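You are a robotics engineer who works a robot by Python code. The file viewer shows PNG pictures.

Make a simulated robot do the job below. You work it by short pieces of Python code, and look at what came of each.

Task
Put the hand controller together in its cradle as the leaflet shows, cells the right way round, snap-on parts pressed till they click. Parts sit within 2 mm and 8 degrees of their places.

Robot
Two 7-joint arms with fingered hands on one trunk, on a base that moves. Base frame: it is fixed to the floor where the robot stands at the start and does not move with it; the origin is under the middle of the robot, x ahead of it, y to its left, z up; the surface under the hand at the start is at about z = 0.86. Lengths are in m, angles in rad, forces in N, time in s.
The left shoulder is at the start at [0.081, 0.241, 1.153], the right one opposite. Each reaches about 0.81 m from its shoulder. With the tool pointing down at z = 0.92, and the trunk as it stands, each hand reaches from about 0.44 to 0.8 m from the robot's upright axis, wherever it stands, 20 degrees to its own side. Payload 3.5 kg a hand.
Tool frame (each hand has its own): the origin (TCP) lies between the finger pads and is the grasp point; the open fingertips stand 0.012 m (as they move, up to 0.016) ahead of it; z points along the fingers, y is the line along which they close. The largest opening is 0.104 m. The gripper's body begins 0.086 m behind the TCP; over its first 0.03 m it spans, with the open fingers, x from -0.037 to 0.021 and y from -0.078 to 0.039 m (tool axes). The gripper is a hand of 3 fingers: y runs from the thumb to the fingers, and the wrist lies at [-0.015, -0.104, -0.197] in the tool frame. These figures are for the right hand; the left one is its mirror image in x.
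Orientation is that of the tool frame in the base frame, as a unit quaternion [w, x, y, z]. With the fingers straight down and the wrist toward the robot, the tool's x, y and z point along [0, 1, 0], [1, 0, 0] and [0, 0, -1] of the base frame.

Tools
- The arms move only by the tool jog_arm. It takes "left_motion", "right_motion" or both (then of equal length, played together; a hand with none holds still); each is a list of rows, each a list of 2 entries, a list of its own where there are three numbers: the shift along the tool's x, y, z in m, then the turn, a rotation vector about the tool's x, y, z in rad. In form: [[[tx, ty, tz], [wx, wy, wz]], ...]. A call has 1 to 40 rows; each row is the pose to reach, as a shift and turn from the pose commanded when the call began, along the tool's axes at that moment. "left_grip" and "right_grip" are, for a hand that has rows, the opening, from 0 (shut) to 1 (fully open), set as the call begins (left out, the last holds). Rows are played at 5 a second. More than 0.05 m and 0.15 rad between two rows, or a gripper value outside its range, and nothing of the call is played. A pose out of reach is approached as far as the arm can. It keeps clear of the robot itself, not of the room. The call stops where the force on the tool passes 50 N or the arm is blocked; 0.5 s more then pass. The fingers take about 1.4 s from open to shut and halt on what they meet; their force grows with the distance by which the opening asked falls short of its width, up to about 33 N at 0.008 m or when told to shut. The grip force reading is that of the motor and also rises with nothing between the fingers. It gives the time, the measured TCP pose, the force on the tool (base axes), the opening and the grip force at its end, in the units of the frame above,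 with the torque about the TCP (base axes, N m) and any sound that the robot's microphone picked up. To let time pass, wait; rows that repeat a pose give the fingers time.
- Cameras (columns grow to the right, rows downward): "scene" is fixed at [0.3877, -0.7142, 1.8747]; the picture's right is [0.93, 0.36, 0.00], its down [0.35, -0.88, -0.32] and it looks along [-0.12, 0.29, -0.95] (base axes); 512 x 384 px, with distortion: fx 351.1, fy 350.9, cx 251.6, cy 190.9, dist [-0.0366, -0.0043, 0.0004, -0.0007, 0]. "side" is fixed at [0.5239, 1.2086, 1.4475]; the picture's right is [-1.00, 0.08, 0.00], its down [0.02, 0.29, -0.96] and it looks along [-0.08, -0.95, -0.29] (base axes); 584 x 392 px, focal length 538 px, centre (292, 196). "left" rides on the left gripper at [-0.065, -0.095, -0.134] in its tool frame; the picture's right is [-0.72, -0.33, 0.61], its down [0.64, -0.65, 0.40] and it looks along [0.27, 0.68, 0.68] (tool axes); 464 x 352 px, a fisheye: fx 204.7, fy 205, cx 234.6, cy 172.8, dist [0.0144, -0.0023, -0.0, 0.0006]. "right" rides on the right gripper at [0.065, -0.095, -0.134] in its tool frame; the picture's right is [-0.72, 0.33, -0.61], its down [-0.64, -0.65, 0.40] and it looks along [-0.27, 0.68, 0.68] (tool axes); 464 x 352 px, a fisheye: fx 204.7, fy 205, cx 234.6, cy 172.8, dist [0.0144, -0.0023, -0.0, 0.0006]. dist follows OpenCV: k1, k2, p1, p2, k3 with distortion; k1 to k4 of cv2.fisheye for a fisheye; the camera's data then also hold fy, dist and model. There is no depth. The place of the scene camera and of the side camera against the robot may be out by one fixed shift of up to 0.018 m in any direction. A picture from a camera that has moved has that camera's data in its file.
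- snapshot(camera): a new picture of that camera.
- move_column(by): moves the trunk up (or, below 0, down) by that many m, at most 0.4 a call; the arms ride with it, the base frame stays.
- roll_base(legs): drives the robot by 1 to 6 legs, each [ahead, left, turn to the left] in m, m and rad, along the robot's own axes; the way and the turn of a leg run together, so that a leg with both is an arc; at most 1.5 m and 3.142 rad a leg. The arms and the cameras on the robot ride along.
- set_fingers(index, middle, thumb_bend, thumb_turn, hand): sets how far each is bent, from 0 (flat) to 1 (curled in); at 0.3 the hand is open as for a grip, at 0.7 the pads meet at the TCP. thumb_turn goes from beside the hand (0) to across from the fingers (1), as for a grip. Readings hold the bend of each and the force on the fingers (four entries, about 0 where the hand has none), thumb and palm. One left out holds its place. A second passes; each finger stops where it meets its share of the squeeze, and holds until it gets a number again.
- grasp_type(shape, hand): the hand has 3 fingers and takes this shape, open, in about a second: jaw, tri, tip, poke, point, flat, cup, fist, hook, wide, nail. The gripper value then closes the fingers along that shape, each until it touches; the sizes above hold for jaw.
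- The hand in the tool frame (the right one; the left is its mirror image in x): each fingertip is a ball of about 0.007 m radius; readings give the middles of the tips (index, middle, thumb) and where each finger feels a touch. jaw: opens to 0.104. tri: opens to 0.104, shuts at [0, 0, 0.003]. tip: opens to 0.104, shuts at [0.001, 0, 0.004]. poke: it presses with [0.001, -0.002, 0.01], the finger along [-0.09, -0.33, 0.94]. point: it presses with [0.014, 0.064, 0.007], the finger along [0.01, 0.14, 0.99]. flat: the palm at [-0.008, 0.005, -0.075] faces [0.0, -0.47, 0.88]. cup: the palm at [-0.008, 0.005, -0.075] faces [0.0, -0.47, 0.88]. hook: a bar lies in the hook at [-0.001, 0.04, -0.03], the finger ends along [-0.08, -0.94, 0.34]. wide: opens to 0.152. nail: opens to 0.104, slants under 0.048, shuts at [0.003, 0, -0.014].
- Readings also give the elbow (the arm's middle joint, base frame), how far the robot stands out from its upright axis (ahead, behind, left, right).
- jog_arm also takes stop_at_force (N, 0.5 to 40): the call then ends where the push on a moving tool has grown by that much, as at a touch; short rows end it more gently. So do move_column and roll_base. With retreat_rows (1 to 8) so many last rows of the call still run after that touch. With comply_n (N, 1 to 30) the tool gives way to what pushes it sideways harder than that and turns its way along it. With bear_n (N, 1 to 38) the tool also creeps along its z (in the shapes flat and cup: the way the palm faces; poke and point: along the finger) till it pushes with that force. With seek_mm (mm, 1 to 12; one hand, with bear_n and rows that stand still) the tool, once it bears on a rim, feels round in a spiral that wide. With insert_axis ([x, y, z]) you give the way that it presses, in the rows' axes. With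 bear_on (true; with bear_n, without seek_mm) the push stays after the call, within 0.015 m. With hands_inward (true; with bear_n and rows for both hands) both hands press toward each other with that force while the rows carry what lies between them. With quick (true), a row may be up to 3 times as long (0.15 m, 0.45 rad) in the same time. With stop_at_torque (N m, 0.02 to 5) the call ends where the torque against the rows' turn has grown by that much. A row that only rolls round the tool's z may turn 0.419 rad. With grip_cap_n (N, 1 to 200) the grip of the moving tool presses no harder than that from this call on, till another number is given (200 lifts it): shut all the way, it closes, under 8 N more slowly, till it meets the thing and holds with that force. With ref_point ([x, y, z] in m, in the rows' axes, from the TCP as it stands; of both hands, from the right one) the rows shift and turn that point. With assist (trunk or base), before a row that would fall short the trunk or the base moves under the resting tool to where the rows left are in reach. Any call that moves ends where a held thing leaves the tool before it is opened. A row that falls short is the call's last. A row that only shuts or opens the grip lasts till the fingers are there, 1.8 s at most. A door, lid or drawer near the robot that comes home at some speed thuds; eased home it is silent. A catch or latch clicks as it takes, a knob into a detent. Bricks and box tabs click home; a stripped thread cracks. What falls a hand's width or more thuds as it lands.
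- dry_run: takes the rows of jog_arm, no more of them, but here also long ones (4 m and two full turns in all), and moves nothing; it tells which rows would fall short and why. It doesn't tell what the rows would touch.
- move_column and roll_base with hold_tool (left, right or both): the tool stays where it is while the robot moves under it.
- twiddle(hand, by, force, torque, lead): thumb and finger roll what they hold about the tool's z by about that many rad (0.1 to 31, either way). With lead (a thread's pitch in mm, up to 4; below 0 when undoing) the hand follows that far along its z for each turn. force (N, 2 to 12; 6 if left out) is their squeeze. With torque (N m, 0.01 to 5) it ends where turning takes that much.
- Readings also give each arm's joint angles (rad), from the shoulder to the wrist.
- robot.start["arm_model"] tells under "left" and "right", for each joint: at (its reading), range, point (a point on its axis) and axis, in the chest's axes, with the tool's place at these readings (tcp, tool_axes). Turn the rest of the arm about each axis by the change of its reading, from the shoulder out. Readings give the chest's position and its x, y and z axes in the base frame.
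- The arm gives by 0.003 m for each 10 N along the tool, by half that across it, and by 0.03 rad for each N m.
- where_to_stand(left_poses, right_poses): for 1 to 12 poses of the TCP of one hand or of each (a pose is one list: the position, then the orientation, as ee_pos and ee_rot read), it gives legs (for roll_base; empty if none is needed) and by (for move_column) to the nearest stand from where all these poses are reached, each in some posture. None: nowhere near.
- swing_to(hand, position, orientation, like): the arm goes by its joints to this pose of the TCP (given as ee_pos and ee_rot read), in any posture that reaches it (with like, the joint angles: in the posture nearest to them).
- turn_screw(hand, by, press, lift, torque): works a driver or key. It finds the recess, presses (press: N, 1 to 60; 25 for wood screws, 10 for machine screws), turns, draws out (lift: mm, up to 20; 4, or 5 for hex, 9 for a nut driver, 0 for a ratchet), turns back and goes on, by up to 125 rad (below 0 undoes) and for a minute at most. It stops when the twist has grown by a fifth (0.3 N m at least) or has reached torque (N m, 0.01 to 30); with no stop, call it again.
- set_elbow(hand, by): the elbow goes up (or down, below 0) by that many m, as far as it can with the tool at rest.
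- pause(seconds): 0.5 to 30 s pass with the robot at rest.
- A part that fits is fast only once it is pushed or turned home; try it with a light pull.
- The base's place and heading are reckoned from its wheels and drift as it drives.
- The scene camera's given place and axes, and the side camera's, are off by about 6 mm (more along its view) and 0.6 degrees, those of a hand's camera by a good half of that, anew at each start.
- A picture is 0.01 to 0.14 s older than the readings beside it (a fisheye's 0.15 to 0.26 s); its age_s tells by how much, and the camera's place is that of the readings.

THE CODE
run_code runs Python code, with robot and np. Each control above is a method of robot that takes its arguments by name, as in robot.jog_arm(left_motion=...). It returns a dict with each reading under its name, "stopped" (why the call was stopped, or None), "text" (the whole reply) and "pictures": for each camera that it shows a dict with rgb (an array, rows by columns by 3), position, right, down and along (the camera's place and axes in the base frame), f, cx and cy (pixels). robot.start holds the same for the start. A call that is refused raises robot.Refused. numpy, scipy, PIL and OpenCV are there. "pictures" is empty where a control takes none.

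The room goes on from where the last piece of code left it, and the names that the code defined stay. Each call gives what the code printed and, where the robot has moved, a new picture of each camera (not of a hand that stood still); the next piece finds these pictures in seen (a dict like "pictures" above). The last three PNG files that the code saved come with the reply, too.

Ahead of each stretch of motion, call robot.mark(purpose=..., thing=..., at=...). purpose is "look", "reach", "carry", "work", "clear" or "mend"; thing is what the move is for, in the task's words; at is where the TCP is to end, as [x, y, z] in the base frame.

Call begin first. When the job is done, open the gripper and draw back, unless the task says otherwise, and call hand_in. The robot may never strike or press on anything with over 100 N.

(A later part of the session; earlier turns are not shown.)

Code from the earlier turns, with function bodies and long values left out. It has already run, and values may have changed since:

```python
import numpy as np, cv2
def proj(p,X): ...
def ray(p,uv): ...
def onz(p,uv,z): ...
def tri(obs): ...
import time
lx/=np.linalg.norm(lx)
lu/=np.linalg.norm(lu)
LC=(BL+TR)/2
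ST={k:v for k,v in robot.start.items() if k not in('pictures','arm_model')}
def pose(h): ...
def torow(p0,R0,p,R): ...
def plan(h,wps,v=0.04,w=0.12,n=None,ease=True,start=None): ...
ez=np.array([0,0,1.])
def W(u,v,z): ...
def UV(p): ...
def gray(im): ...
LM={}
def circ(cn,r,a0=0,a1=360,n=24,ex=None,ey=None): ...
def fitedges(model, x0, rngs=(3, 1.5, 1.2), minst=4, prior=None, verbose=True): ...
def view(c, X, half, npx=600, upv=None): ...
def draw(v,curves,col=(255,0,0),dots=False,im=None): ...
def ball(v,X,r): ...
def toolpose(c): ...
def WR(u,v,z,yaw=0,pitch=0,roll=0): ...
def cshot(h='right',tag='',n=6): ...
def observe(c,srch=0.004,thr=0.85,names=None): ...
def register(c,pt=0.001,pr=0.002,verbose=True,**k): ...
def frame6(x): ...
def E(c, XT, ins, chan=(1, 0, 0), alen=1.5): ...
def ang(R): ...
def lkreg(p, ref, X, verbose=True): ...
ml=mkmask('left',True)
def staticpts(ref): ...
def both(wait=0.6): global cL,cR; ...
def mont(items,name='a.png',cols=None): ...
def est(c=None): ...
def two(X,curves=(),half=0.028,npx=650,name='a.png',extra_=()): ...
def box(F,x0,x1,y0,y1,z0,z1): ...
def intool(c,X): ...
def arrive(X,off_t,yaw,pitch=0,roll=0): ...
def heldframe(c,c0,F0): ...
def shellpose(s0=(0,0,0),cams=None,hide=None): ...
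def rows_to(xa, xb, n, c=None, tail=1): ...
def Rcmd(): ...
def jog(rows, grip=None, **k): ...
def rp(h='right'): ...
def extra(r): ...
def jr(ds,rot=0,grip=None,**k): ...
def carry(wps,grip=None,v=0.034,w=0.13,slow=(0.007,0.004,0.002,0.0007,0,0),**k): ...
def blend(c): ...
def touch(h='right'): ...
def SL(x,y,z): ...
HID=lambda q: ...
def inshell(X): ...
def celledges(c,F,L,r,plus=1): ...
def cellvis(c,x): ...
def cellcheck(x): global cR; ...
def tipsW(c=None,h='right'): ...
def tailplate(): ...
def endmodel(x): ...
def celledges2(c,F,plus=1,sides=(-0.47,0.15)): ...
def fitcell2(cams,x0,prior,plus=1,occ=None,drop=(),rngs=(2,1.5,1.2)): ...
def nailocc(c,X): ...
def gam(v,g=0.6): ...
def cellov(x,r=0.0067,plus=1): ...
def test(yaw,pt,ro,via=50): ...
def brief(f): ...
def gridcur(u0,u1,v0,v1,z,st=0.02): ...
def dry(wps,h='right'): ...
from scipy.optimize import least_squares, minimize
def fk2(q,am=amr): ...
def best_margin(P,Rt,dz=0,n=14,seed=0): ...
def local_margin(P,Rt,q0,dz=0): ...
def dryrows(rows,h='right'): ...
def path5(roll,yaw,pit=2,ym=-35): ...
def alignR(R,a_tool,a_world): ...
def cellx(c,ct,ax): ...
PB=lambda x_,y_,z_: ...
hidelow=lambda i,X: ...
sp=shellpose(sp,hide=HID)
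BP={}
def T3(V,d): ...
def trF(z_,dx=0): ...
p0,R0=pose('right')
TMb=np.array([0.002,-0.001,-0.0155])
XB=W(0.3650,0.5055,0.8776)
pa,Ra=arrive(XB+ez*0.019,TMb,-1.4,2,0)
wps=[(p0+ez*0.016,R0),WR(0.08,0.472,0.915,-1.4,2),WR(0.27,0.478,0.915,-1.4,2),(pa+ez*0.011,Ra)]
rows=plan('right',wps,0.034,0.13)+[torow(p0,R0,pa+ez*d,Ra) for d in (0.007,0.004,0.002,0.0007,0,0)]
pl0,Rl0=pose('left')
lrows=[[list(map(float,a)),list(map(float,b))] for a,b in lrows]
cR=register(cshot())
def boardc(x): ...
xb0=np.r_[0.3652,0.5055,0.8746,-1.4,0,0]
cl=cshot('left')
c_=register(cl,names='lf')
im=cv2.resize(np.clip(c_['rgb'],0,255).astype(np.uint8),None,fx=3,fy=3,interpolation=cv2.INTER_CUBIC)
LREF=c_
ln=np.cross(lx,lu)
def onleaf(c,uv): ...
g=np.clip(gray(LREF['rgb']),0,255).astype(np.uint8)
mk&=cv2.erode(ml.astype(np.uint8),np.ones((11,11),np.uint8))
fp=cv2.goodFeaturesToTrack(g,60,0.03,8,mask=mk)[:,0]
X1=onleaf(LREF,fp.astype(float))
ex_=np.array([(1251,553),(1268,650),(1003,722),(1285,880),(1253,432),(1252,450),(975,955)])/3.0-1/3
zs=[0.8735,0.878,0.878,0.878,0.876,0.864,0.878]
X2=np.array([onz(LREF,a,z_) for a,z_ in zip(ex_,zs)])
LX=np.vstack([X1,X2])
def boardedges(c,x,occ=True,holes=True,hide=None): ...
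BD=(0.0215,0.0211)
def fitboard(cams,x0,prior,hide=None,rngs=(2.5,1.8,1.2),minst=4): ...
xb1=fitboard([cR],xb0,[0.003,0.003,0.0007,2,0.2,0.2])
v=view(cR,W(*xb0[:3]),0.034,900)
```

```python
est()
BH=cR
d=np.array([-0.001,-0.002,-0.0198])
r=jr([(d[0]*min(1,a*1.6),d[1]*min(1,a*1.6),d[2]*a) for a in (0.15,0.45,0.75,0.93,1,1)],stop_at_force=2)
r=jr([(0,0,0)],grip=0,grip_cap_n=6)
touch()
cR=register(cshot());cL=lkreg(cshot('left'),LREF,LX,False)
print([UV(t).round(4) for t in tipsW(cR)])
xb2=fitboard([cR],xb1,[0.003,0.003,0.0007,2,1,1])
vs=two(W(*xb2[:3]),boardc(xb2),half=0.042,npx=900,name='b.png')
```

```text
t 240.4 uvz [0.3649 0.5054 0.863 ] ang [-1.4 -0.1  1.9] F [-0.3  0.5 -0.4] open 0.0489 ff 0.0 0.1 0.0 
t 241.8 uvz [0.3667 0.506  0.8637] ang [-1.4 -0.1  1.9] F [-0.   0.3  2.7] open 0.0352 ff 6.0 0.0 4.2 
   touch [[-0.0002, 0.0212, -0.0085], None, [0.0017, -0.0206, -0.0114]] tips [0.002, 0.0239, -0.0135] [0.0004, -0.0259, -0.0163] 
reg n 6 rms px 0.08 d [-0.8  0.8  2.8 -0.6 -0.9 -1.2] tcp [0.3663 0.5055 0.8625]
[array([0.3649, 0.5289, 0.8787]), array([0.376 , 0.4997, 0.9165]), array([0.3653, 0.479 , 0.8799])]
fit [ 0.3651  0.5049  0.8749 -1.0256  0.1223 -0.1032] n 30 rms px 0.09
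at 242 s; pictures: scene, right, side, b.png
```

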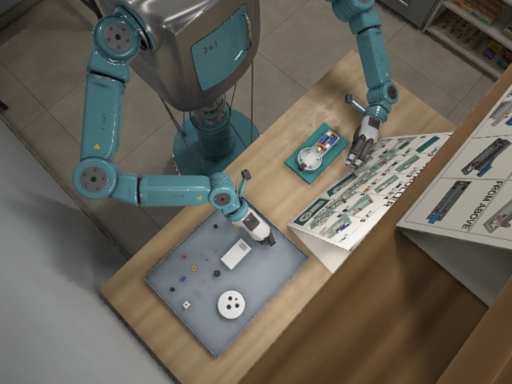

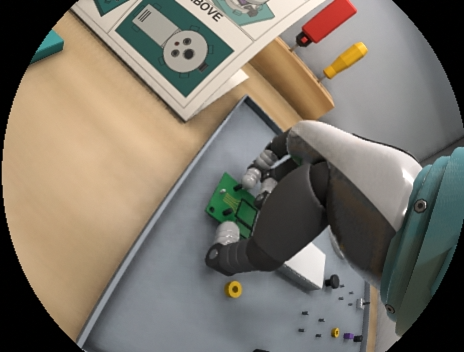

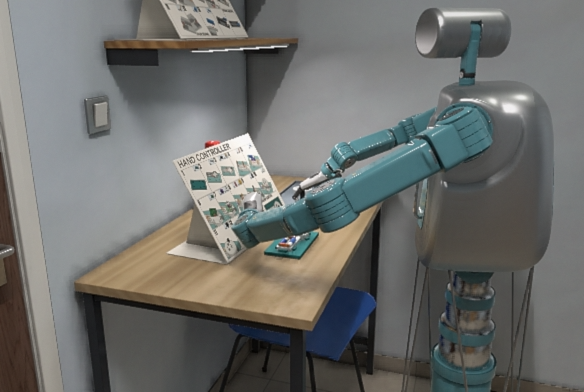

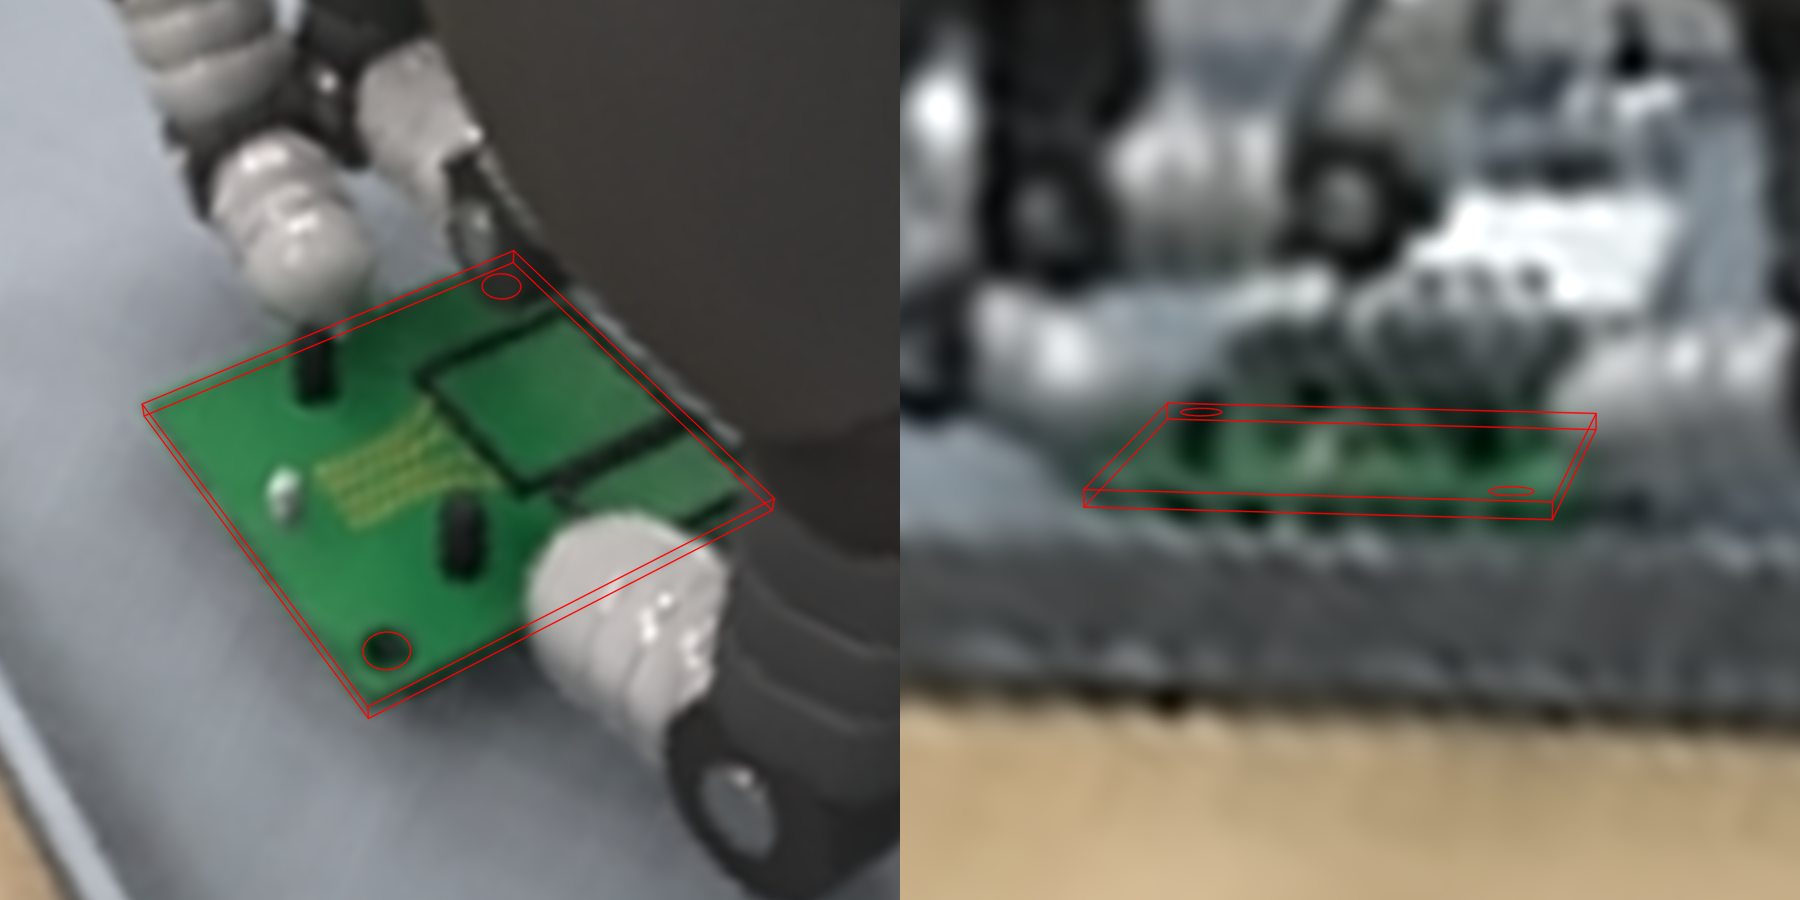

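```python
BG=cR
for k in ('t_hnl','t_hfr','t_trace'): LM[k]['gone']=True
robot.mark(purpose='carry',thing='circuit board',at=[float(a) for a in SL(0,0,5)])
r=jr([(0,0,d) for d in (0.0015,0.004,0.0065,0.008,0.008)])
touch()
cR=blend(cshot());cL=lkreg(cshot('left'),LREF,LX,False)
print([UV(t).round(4) for t in tipsW(cR)])
xb3=heldframe(cR,BG,frame6(xb2));print(xb3.round(4))
vs=two(W(*xb3[:3]),boardc(xb3),half=0.042,npx=900,name='b.png')
```

```text
t 242.9 uvz [0.3662 0.5049 0.87  ] ang [-1.4 -0.1  1.9] F [-0.4  0.   0.2] open 0.0335 ff 6.6 0.0 6.0 
   touch [[0.0002, 0.0201, -0.009], None, [0.0038, -0.0212, -0.01]] tips [0.0015, 0.0223, -0.0126] [0.0007, -0.0253, -0.015] 
[array([0.3648, 0.527 , 0.8846]), array([0.3749, 0.5   , 0.926 ]), array([0.3645, 0.4793, 0.8854])]
[ 0.3646  0.5045  0.8817 -1.0537  0.1296 -0.0408]
at 243 s; pictures: scene, right, side, b.png
```

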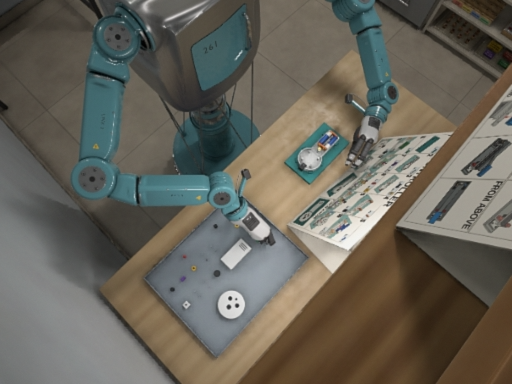

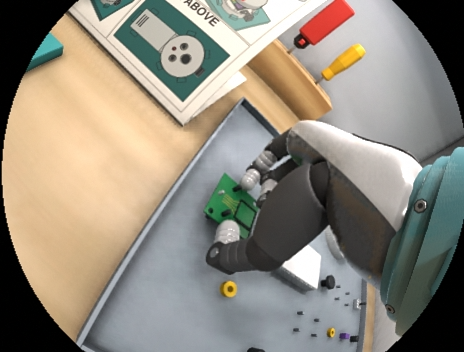

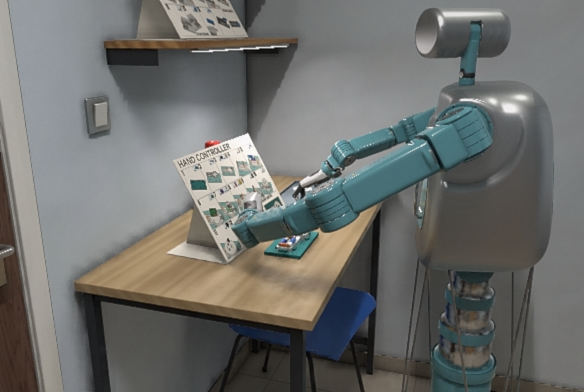

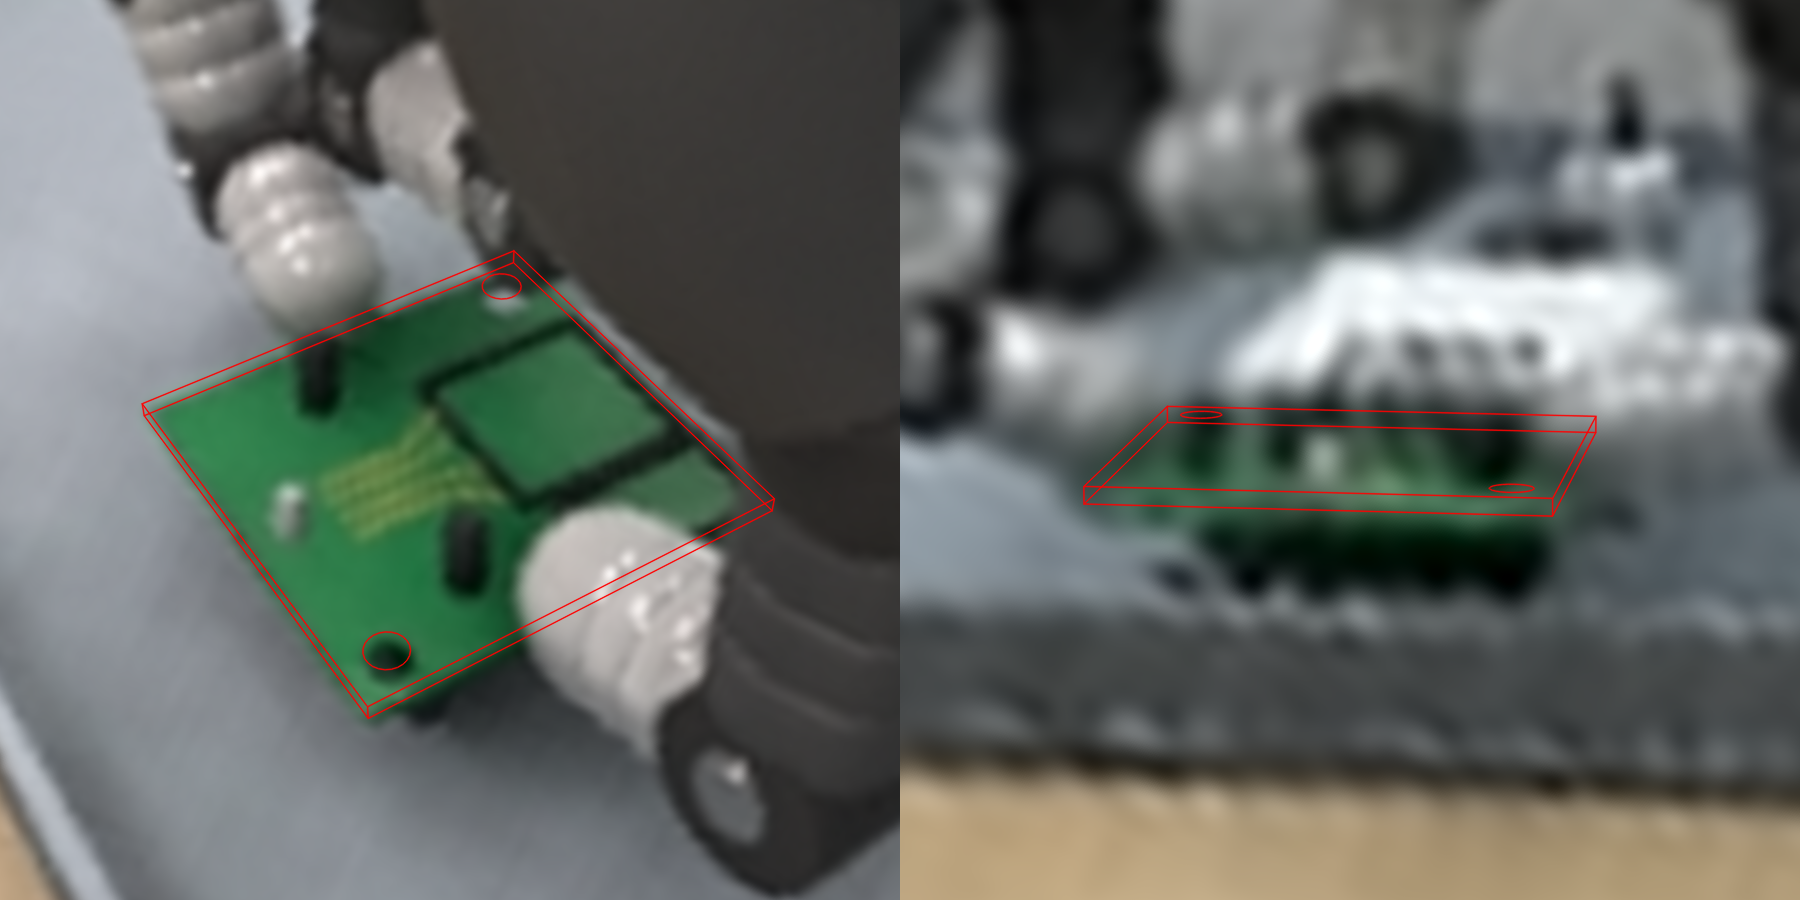

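```python
xb3=fitboard([cR],xb3-[0,0,0.0012,0,0,0],[0.002,0.002,0.002,2,2,2]);cA_=cR
time.sleep(1.5)
c2_=dict(cR);c2_['rgb']=cshot()['rgb']
xb4=fitboard([c2_],xb3,[0.002,0.002,0.002,2,2,2])
print((xb4-xb3).round(4))
a_=view(cA_,W(*xb3[:3]),0.036,800);b_=view(c2_,W(*xb3[:3]),0.036,800)
mont([draw(a_,boardc(xb3)),np.clip(128+4*(b_['rgb']-a_['rgb']),0,255)],'b.png')
print(intool(cR,W(*xb3[:3])))
```

```text
fit [ 0.3646  0.504   0.8805 -1.5923  0.0838  0.8867] n 30 rms px 0.08
fit [ 0.3646  0.504   0.8805 -1.6073  0.1566  0.9026] n 29 rms px 0.07
[ 0.     -0.     -0.     -0.0151  0.0728  0.0159]
[ 0.0011 -0.0008 -0.0113]
at 243 s; pictures: b.png
```

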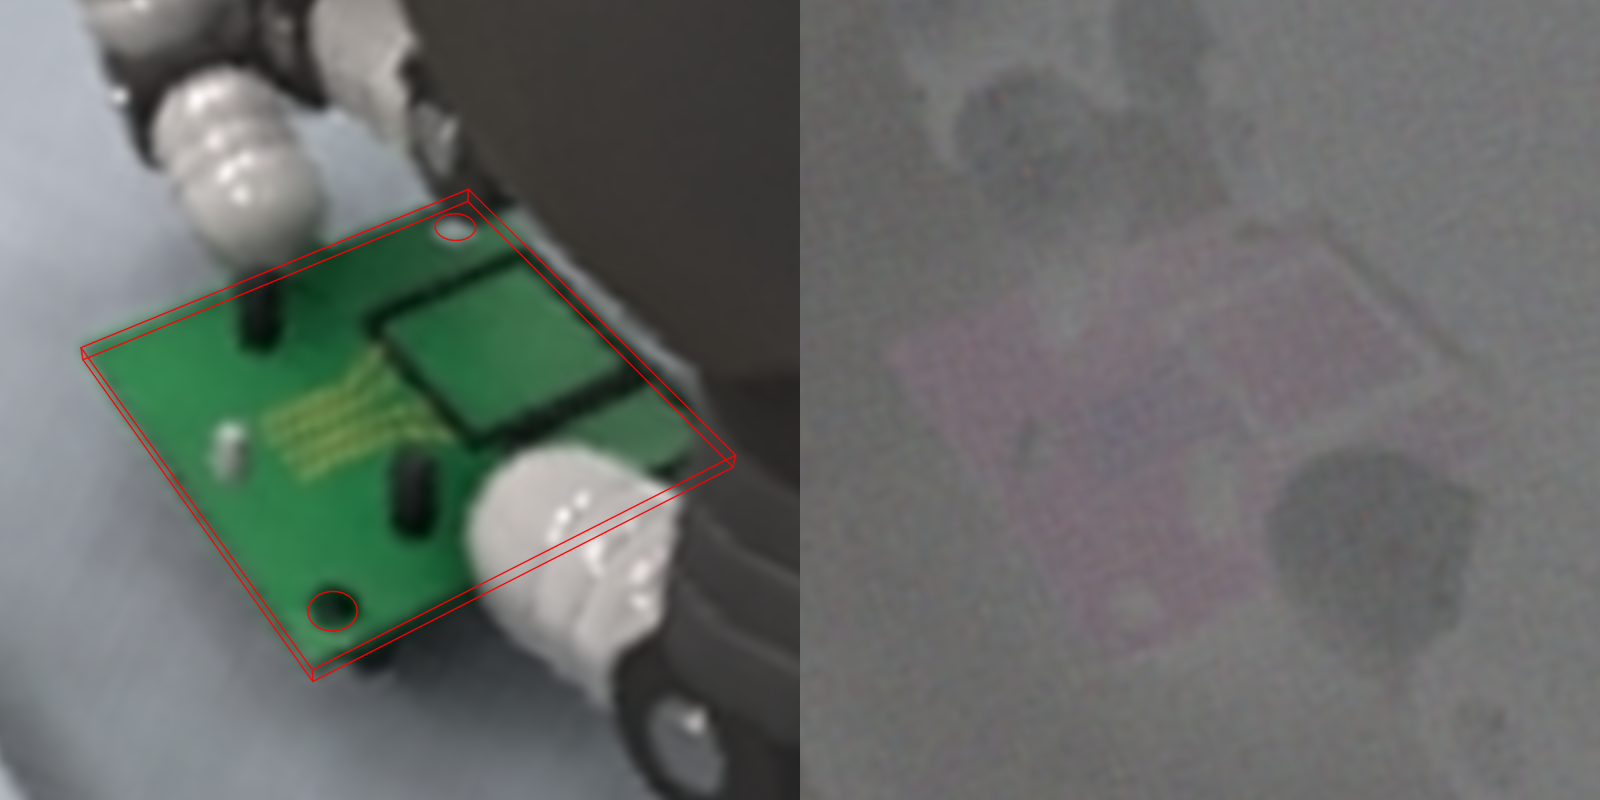

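```python
def handfor(c,xa,xb):
    p,R=toolpose(c);Fa,Fb=frame6(xa),frame6(xb);D=Fb.R@Fa.R.T
    return Fb.O+D@(p-Fa.O),D@R
est();BC=cR
xg=np.r_[UV(SL(-2,0,0))[:2],0.9022,-1.35,0,0]
pg,Rg=handfor(cR,xb3,xg)
p0,R0=pose('right')
robot.mark(purpose='carry',thing='circuit board',at=[float(a) for a in pg-ez*0.010])
r=carry([(p0+ez*0.016+W(-0.004,-0.002,0),R0),(W(0.27,0.478,pg[2]+0.016),Rg),(pg+W(0.04,0,0.016),Rg),(pg,Rg)],v=0.03)
touch()
both(0)
xb5=heldframe(cR,BC,frame6(xb3));print(xb5.round(4))
posts=lambda:[circ(SL(x_,y_,15.4),0.0028) for x_ in (-19.1,15.1) for y_ in (-17.2,17.2)]+[np.array([SL(-19.1,-17.2,15.4),SL(-19.1,-17.2,20)]),np.array([SL(15.1,17.2,15.4),SL(15.1,17.2,20)])]
vs=two(SL(-2,0,22),boardc(xb5)+posts()+[circ(SL(0,0,14.9),0.0358)],half=0.042,npx=950,name='b.png')
```

```text
t 246.6 uvz [0.0957 0.4712 0.8917] ang [-1.1 -0.1  1.2] F [-0.6 -0.   0.5] open 0.0328 ff 6.5 0.0 5.3 
   touch [[-0.0001, 0.0184, -0.0092], None, [0.0044, -0.021, -0.0085]] tips [0.0019, 0.0221, -0.014] [0.0007, -0.0253, -0.015] 
reg n 48 rms px 0.06 d [-0.5 -0.7  0.  -0.   1.  -0.3] tcp [0.096  0.4716 0.8912]
   reg ang [-0.93 -0.14  1.29] cam [0.0966 0.4712 0.8911]
[ 0.0949  0.4706  0.9025 -1.1544  0.1293  0.3141]
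at 247 s; pictures: scene, right, side, b.png
```

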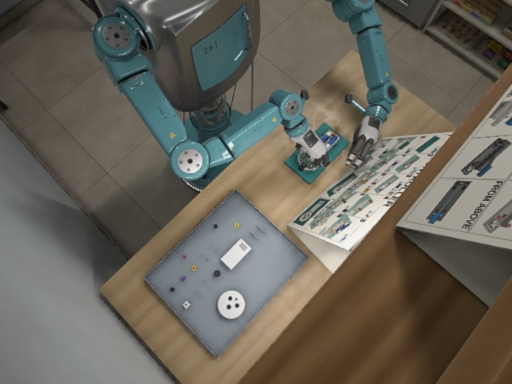

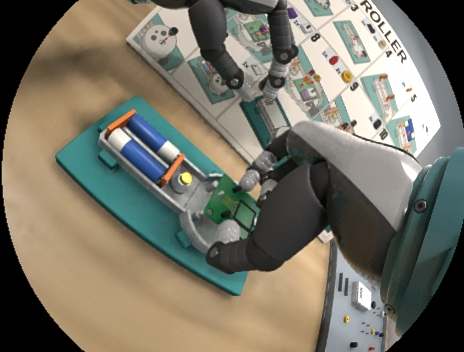

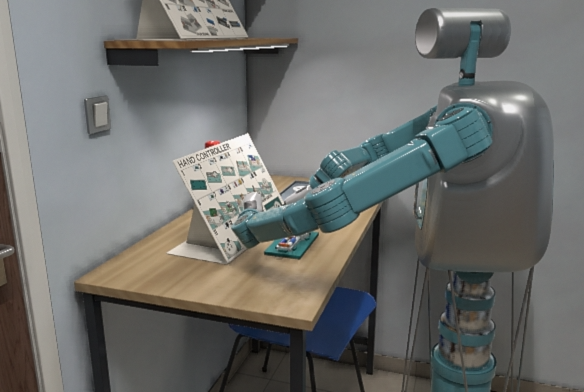

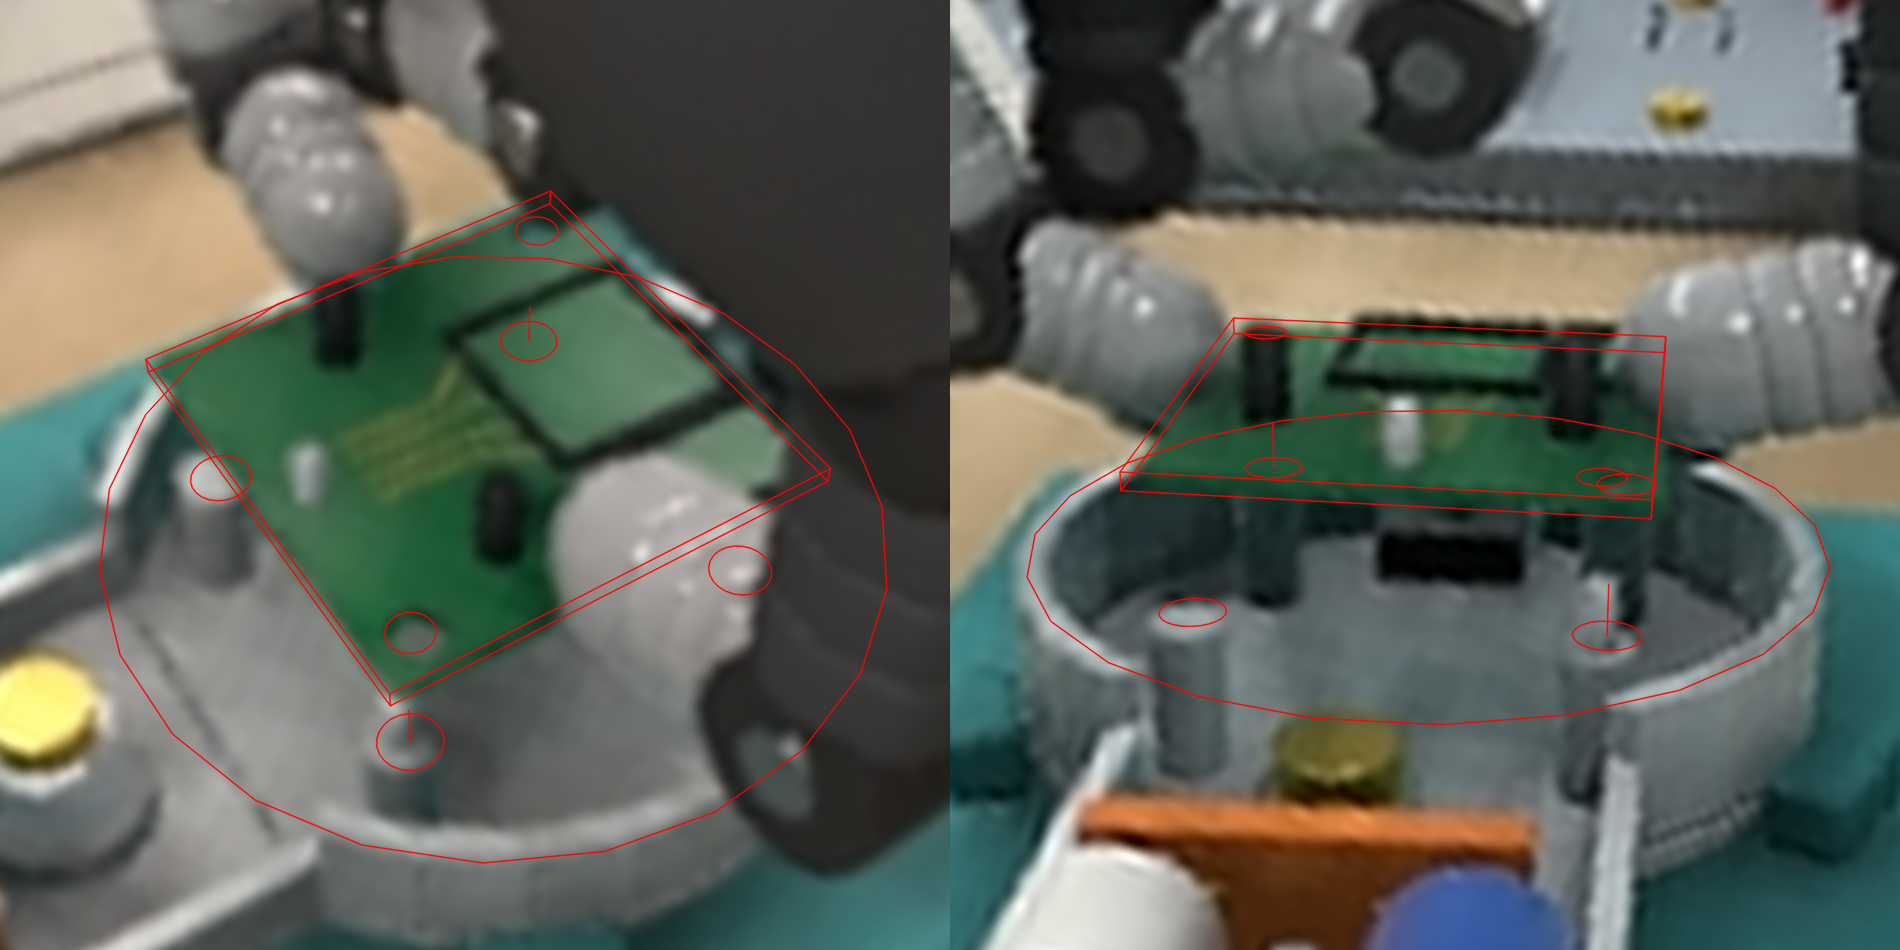

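```python
sp=shellpose(sp,hide=HID);print(sp)
def fitboard2(cams,x0,prior,**k): return fitboard(cams,x0,prior,**k)
xb6=fitboard([cR,cL],xb5,[0.002,0.002,0.002,2,2,2],hide=lambda j,X:np.full(len(X),j in(6,)))
print(inshell(W(*xb6[:3])),xb6[3:])
F=frame6(xb6)
feat=[circ(F(-0.0069,s*0.0131,0),0.002) for s in(-1,1)]+[circ(F(-0.017,0.0003,0),0.0012)]
its=[]
for c_ in (cR,cL):
    for X_ in (SL(-19.1,-15,22),SL(-17,15,22)):
        v=view(c_,X_,0.016,800);its.append(draw(gam(v,0.8),boardc(xb6)+posts()+feat))
mont(its,'b.png',cols=2)
```

```text
fit [-0.0001  0.0006 -0.1387] n 36 rms px 0.38
[-0.0001  0.0006 -0.1387]
fit [ 0.0952  0.4698  0.9034 -1.1051 -6.3962 -0.2115] n 47 rms px 0.26
[ 0.2542 -0.4899 29.7981] [-1.1051 -6.3962 -0.2115]
at 247 s; pictures: b.png
```

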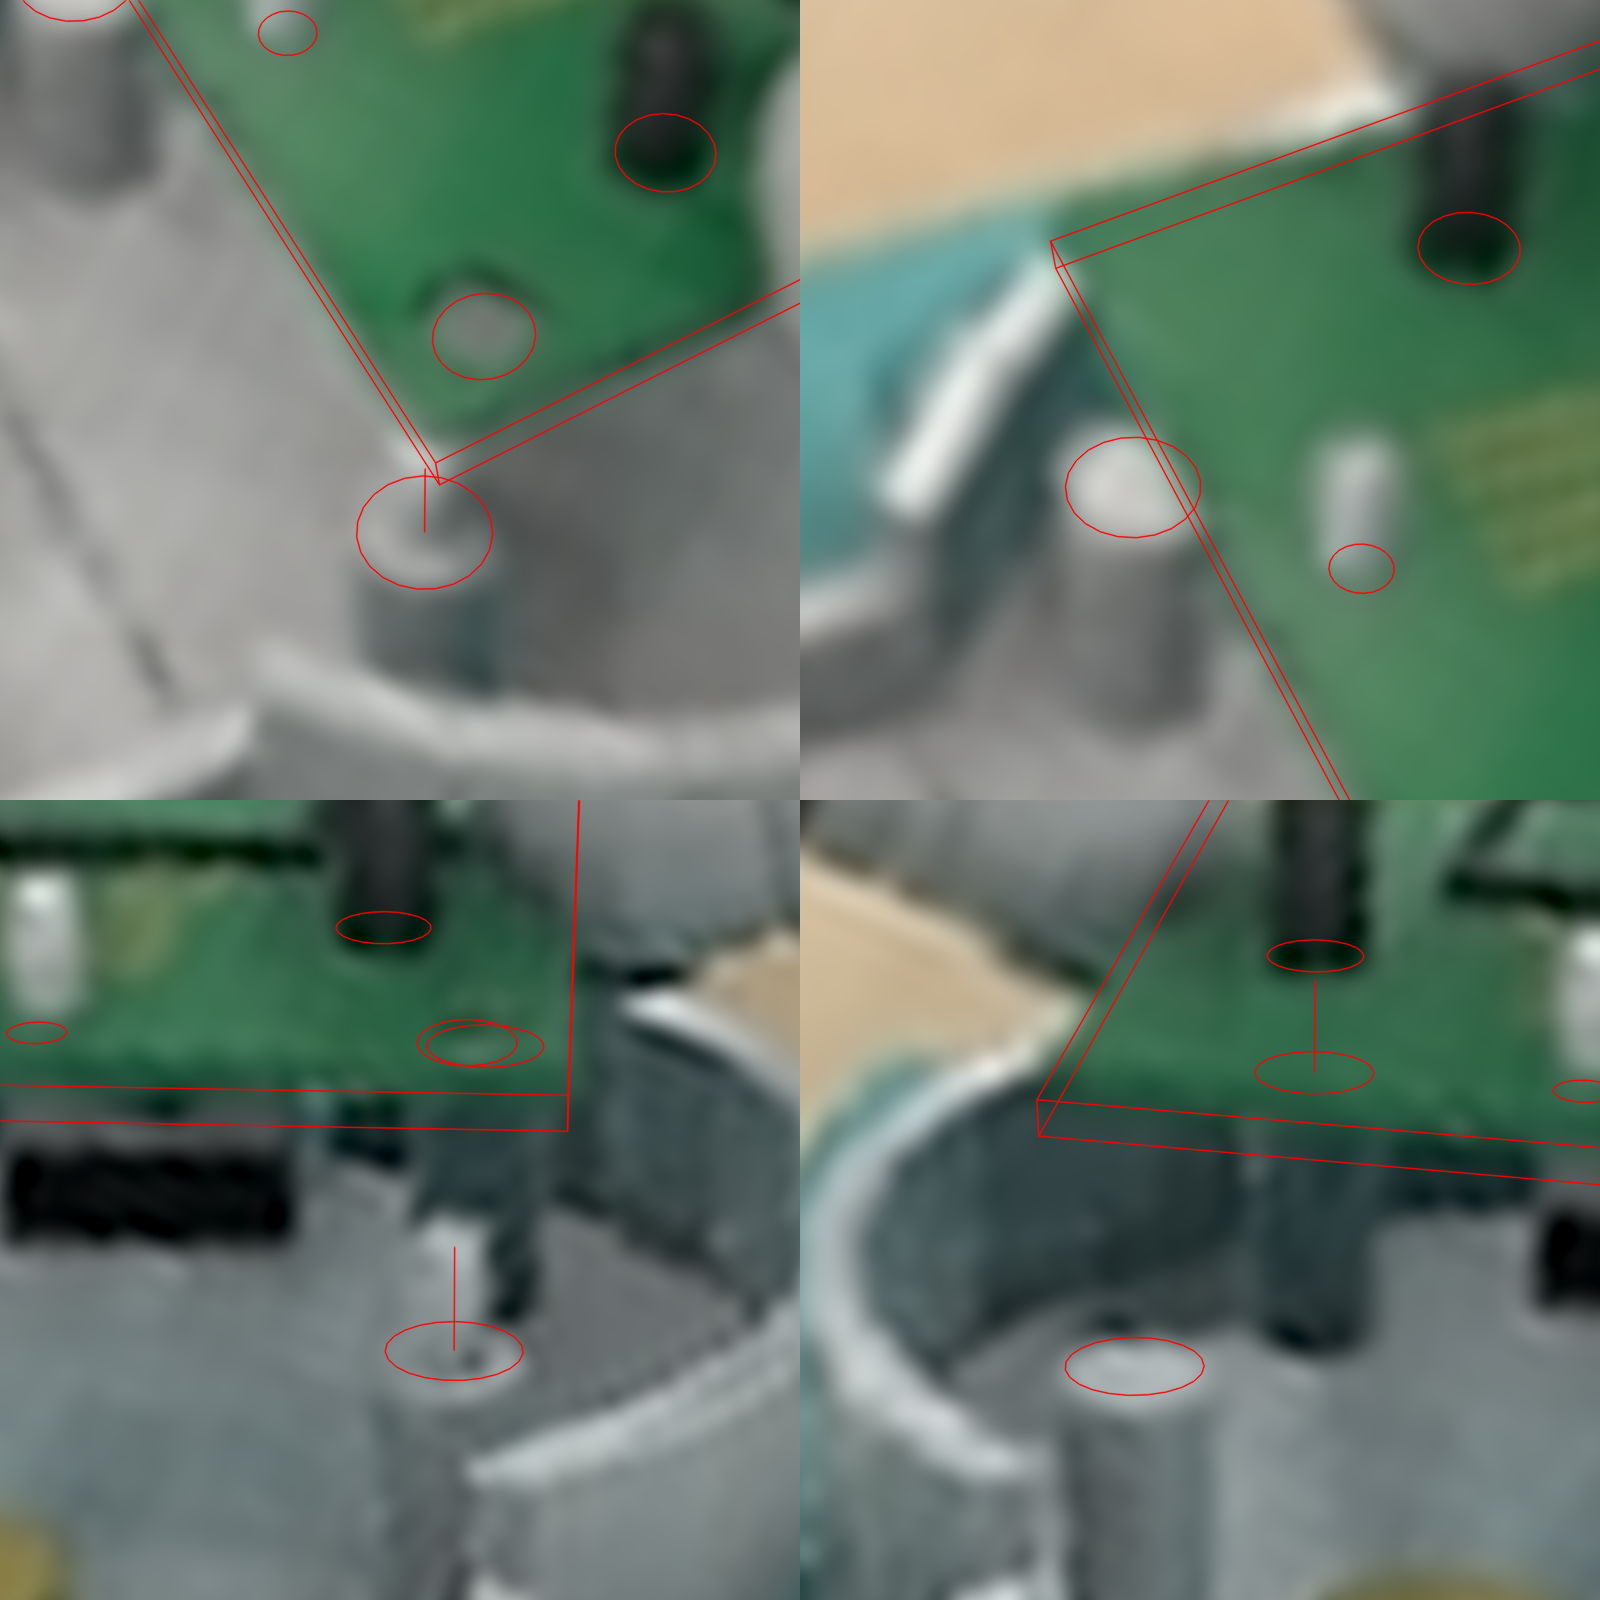

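```python
F0=frame6([0.3652,0.5056,0.8746,-1.4,0,0])
for n,X_ in BP.items(): print(n,(F0.R.T@(X_-F0.O)*1000).round(1))
va=view(cR,SL(-4,0,26),0.032,980);vb=view(cL,SL(-4,0,26),0.032,980)
mont([gam(va,0.7),gam(vb,0.6)],'b.png')
```

```text
FR [21.7 20.6  0.5]
FL [-21.4  20.7  -0.4]
NL [-21.3 -21.3   0.8]
hFR [16.9 17.1 -0.1]
hNL [-16.9 -17.2  -0. ]
pFtip [-6.9 12.9  8.4]
pNtip [ -6.8 -13.    8.7]
pFbase [-6.9 13.  -0.1]
pNbase [ -6.8 -13.3  -0.1]
ledtip [-17.    0.2   5.8]
bFR [20.6  9.1  1.4]
bFL [1.8 9.  1. ]
bNL [ 2.  -9.4  0.9]
sNL [  4.5 -20.8   0.9]
sNR [ 21.4 -20.5   1.2]
at 247 s; pictures: b.png
```

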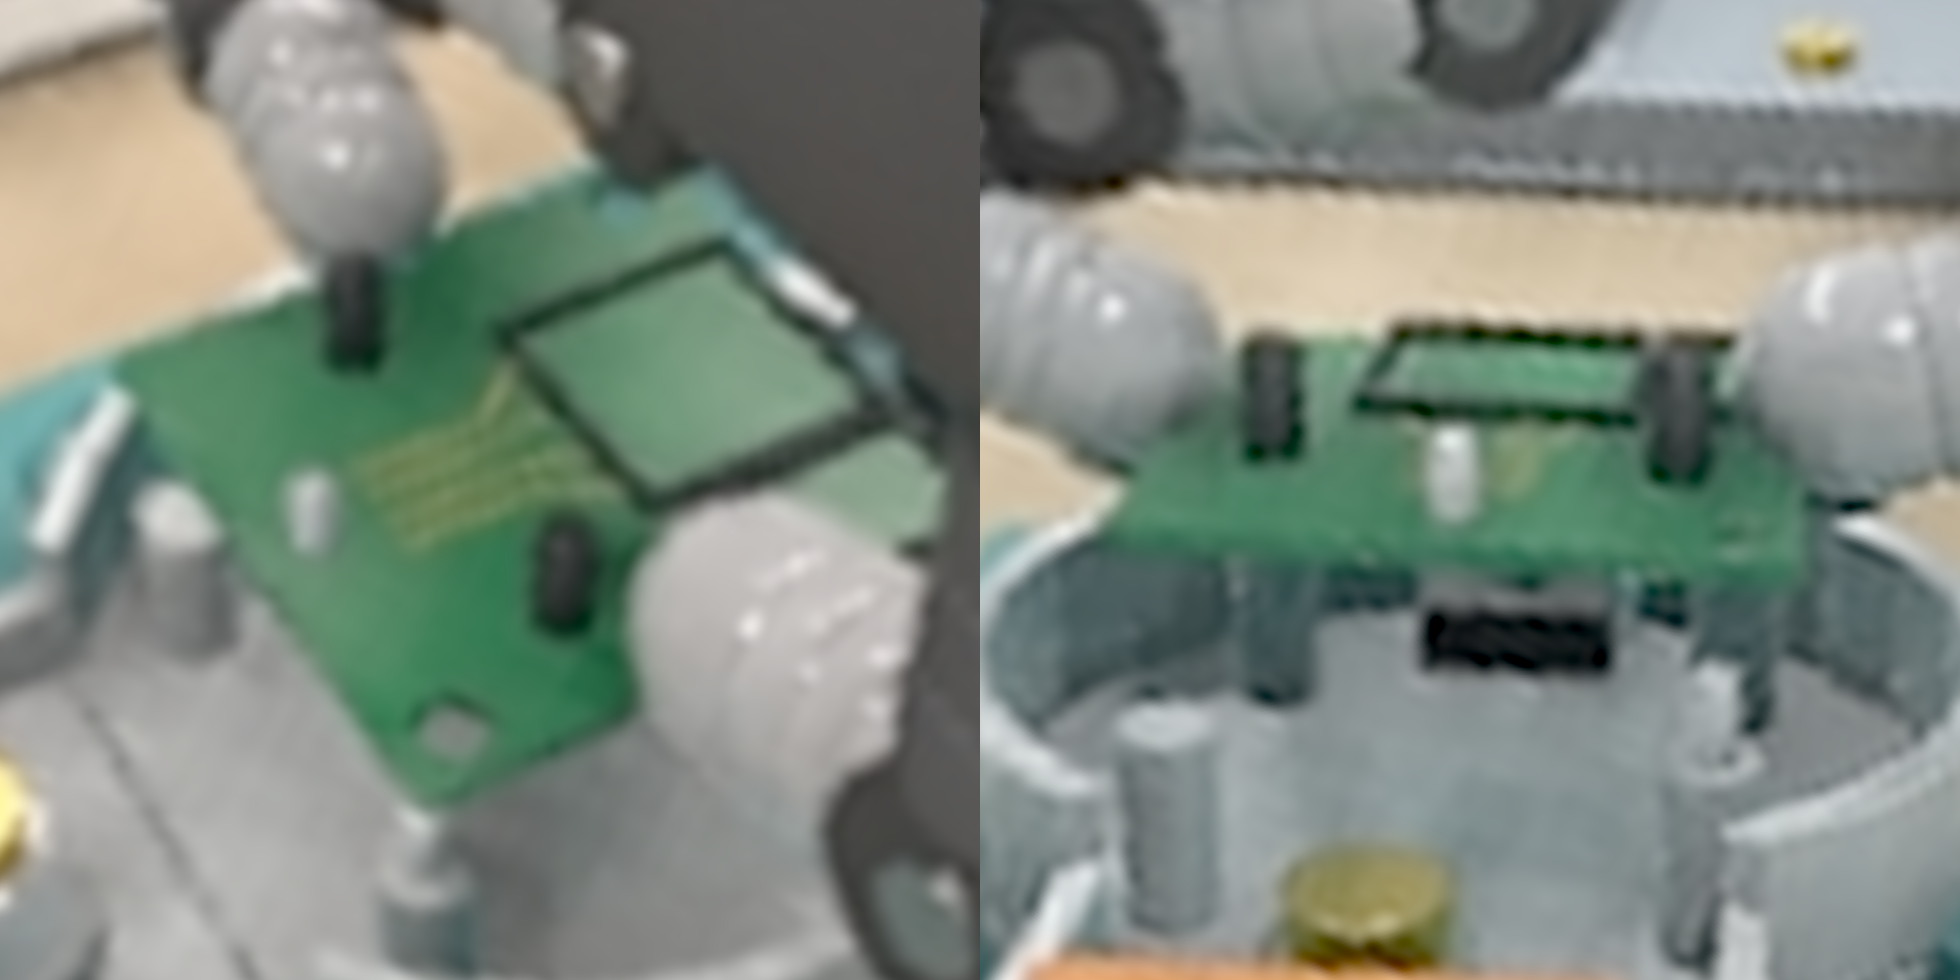

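```python
BL={'FL':(-21.5,21.3,0),'NL':(-21.5,-21.3,0),'hNL':(-17,-17.1,0),'hFR':(17,17.1,0),'pFb':(-6.9,13.1,0),'pNb':(-6.9,-13.1,0),'pFt':(-6.9,13.1,8.5),'pNt':(-6.9,-13.1,8.5),'ledt':(-17,0.1,5.8),'ledb':(-17,0.1,0),'bFL':(1.9,9.2,1.1),'bNL':(1.9,-9.2,1.1),'bFR':(20.4,9.2,1.1),'bNR':(20.4,-9.2,1.1)}
def fitpts(obs,L,x0,prior=(0.01,0.01,0.01,10,10,10),sig=3.0):
    x0=np.array(x0[:6],float);pr=np.array(prior,float)
    def f(d):
        F=frame6(x0+d*pr)
        return np.r_[np.concatenate([(proj(v,F(*(np.array(L[n])/1000)))-np.array(uv,float))/sig for v,dd in obs for n,uv in dd.items()]),d]
    s=least_squares(f,np.zeros(6),loss='soft_l1');x=x0+s.x*pr
    print('pts fit',x.round(4),'res',(s.fun[:-6]*sig).round(0).astype(int).tolist());return x
oR={'FL':(113,358),'NL':(428,806),'hNL':(452,726),'hFR':(624,203),'pFb':(355,352),'pNb':(563,611),'pFt':(352,258),'pNt':(565,523),'ledt':(309,474),'ledb':(313,543),'bFL':(503,335),'bNL':(651,502),'bFR':(722,248),'bNR':(880,410)}
oL={'FL':(1102-980,525),'NL':(1803-980,553),'hNL':(1742-980,534),'pFb':(1274-980,450),'pNb':(1678-980,474),'pFt':(1272-980,337),'pNt':(1680-980,343),'ledt':(1451-980,425),'ledb':(1452-980,515),'bFL':(1357-980,404),'bFR':(1398-980,330)}
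xb6=fitpts([(va,oR),(vb,oL)],BL,xb5)
print(inshell(W(*xb6[:3])))
for n,a,b in (('postFL',(178,511),(1167-980,725)),('pinNLtip',(422,822),(1714-980,668)),('postNL',(425,879),(1714-980,757))):
    X_,e=tri([(va,np.array(a,float)),(vb,np.array(b,float))]);print(n,inshell(X_).round(1),e)
F=frame6(xb6)
print('hole NL',inshell(F(-0.017,-0.0171,0)).round(1),'hole FR',inshell(F(0.017,0.0171,0)).round(1))
```

```text
pts fit [ 0.0949  0.4697  0.9024 -1.1178  1.4743 -0.3018] res [-8, 3, -5, 5, 2, 3, -1, 7, 1, 7, 1, 7, 1, 6, 5, 1, 3, 2, 2, -3, -4, 2, -1, 10, 4, -2, 6, -2, -12, -1, 0, 1, -8, -8, -2, 5, 0, -3, -3, -9, 1, -2, -2, -2, -3, -1, -3, -3, -1, -1]
[-0.0312 -0.6026 28.7455]
postFL [-19.1  17.3  15.3] [array([1.59, 5.67]), array([-4.73, -4.65])]
pinNLtip [-19.  -17.1  20.7] [array([-0.61, -2.66]), array([2.12, 1.75])]
postNL [-19.  -17.3  14.8] [array([-0.66, -2.97]), array([2.42, 1.96])]
hole NL [-17.  -17.8  29.3] hole FR [16.9 16.6 28.2]
at 247 s; pictures: none, as the robot has not moved
```

```python
est();cprev=cR
xg=np.r_[UV(SL(-2.0,0,0))[:2],0.8736+0.0232,-1.3,0.3,0]
r=jog(rows_to(xb6,xg,4,tail=2))
both(0)
xb7=heldframe(cR,cprev,frame6(xb6));print(inshell(W(*xb7[:3])),xb7[3:])
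F=frame6(xb7)
feat=[circ(F(-0.0069,s*0.0131,0),0.002) for s in(-1,1)]+[circ(F(-0.017,0.0001,0),0.0012)]
va=view(cR,SL(-4,0,21),0.032,980);vb=view(cL,SL(-4,0,21),0.032,980)
mont([draw(gam(va,0.7),boardc(xb7)+posts()+feat),draw(gam(vb,0.6),boardc(xb7)+posts()+feat)],'b.png')
```

```text
t 247.9 uvz [0.0941 0.4709 0.8866] ang [-1.6  1.1  1.6] F [-0.3  0.1 -0.7] open 0.0328 ff 6.4 0.0 5.3 
reg n 47 rms px 0.06 d [ 0.1 -0.2  0.2  0.2  0.7  0.7] tcp [0.0949 0.4714 0.8853]
   reg ang [-1.47  0.97  1.52] cam [0.0948 0.471  0.8852]
[-1.2924 -0.8856 22.7364] [-1.6796  0.378  -0.0596]
at 248 s; pictures: scene, right, side, b.png
```

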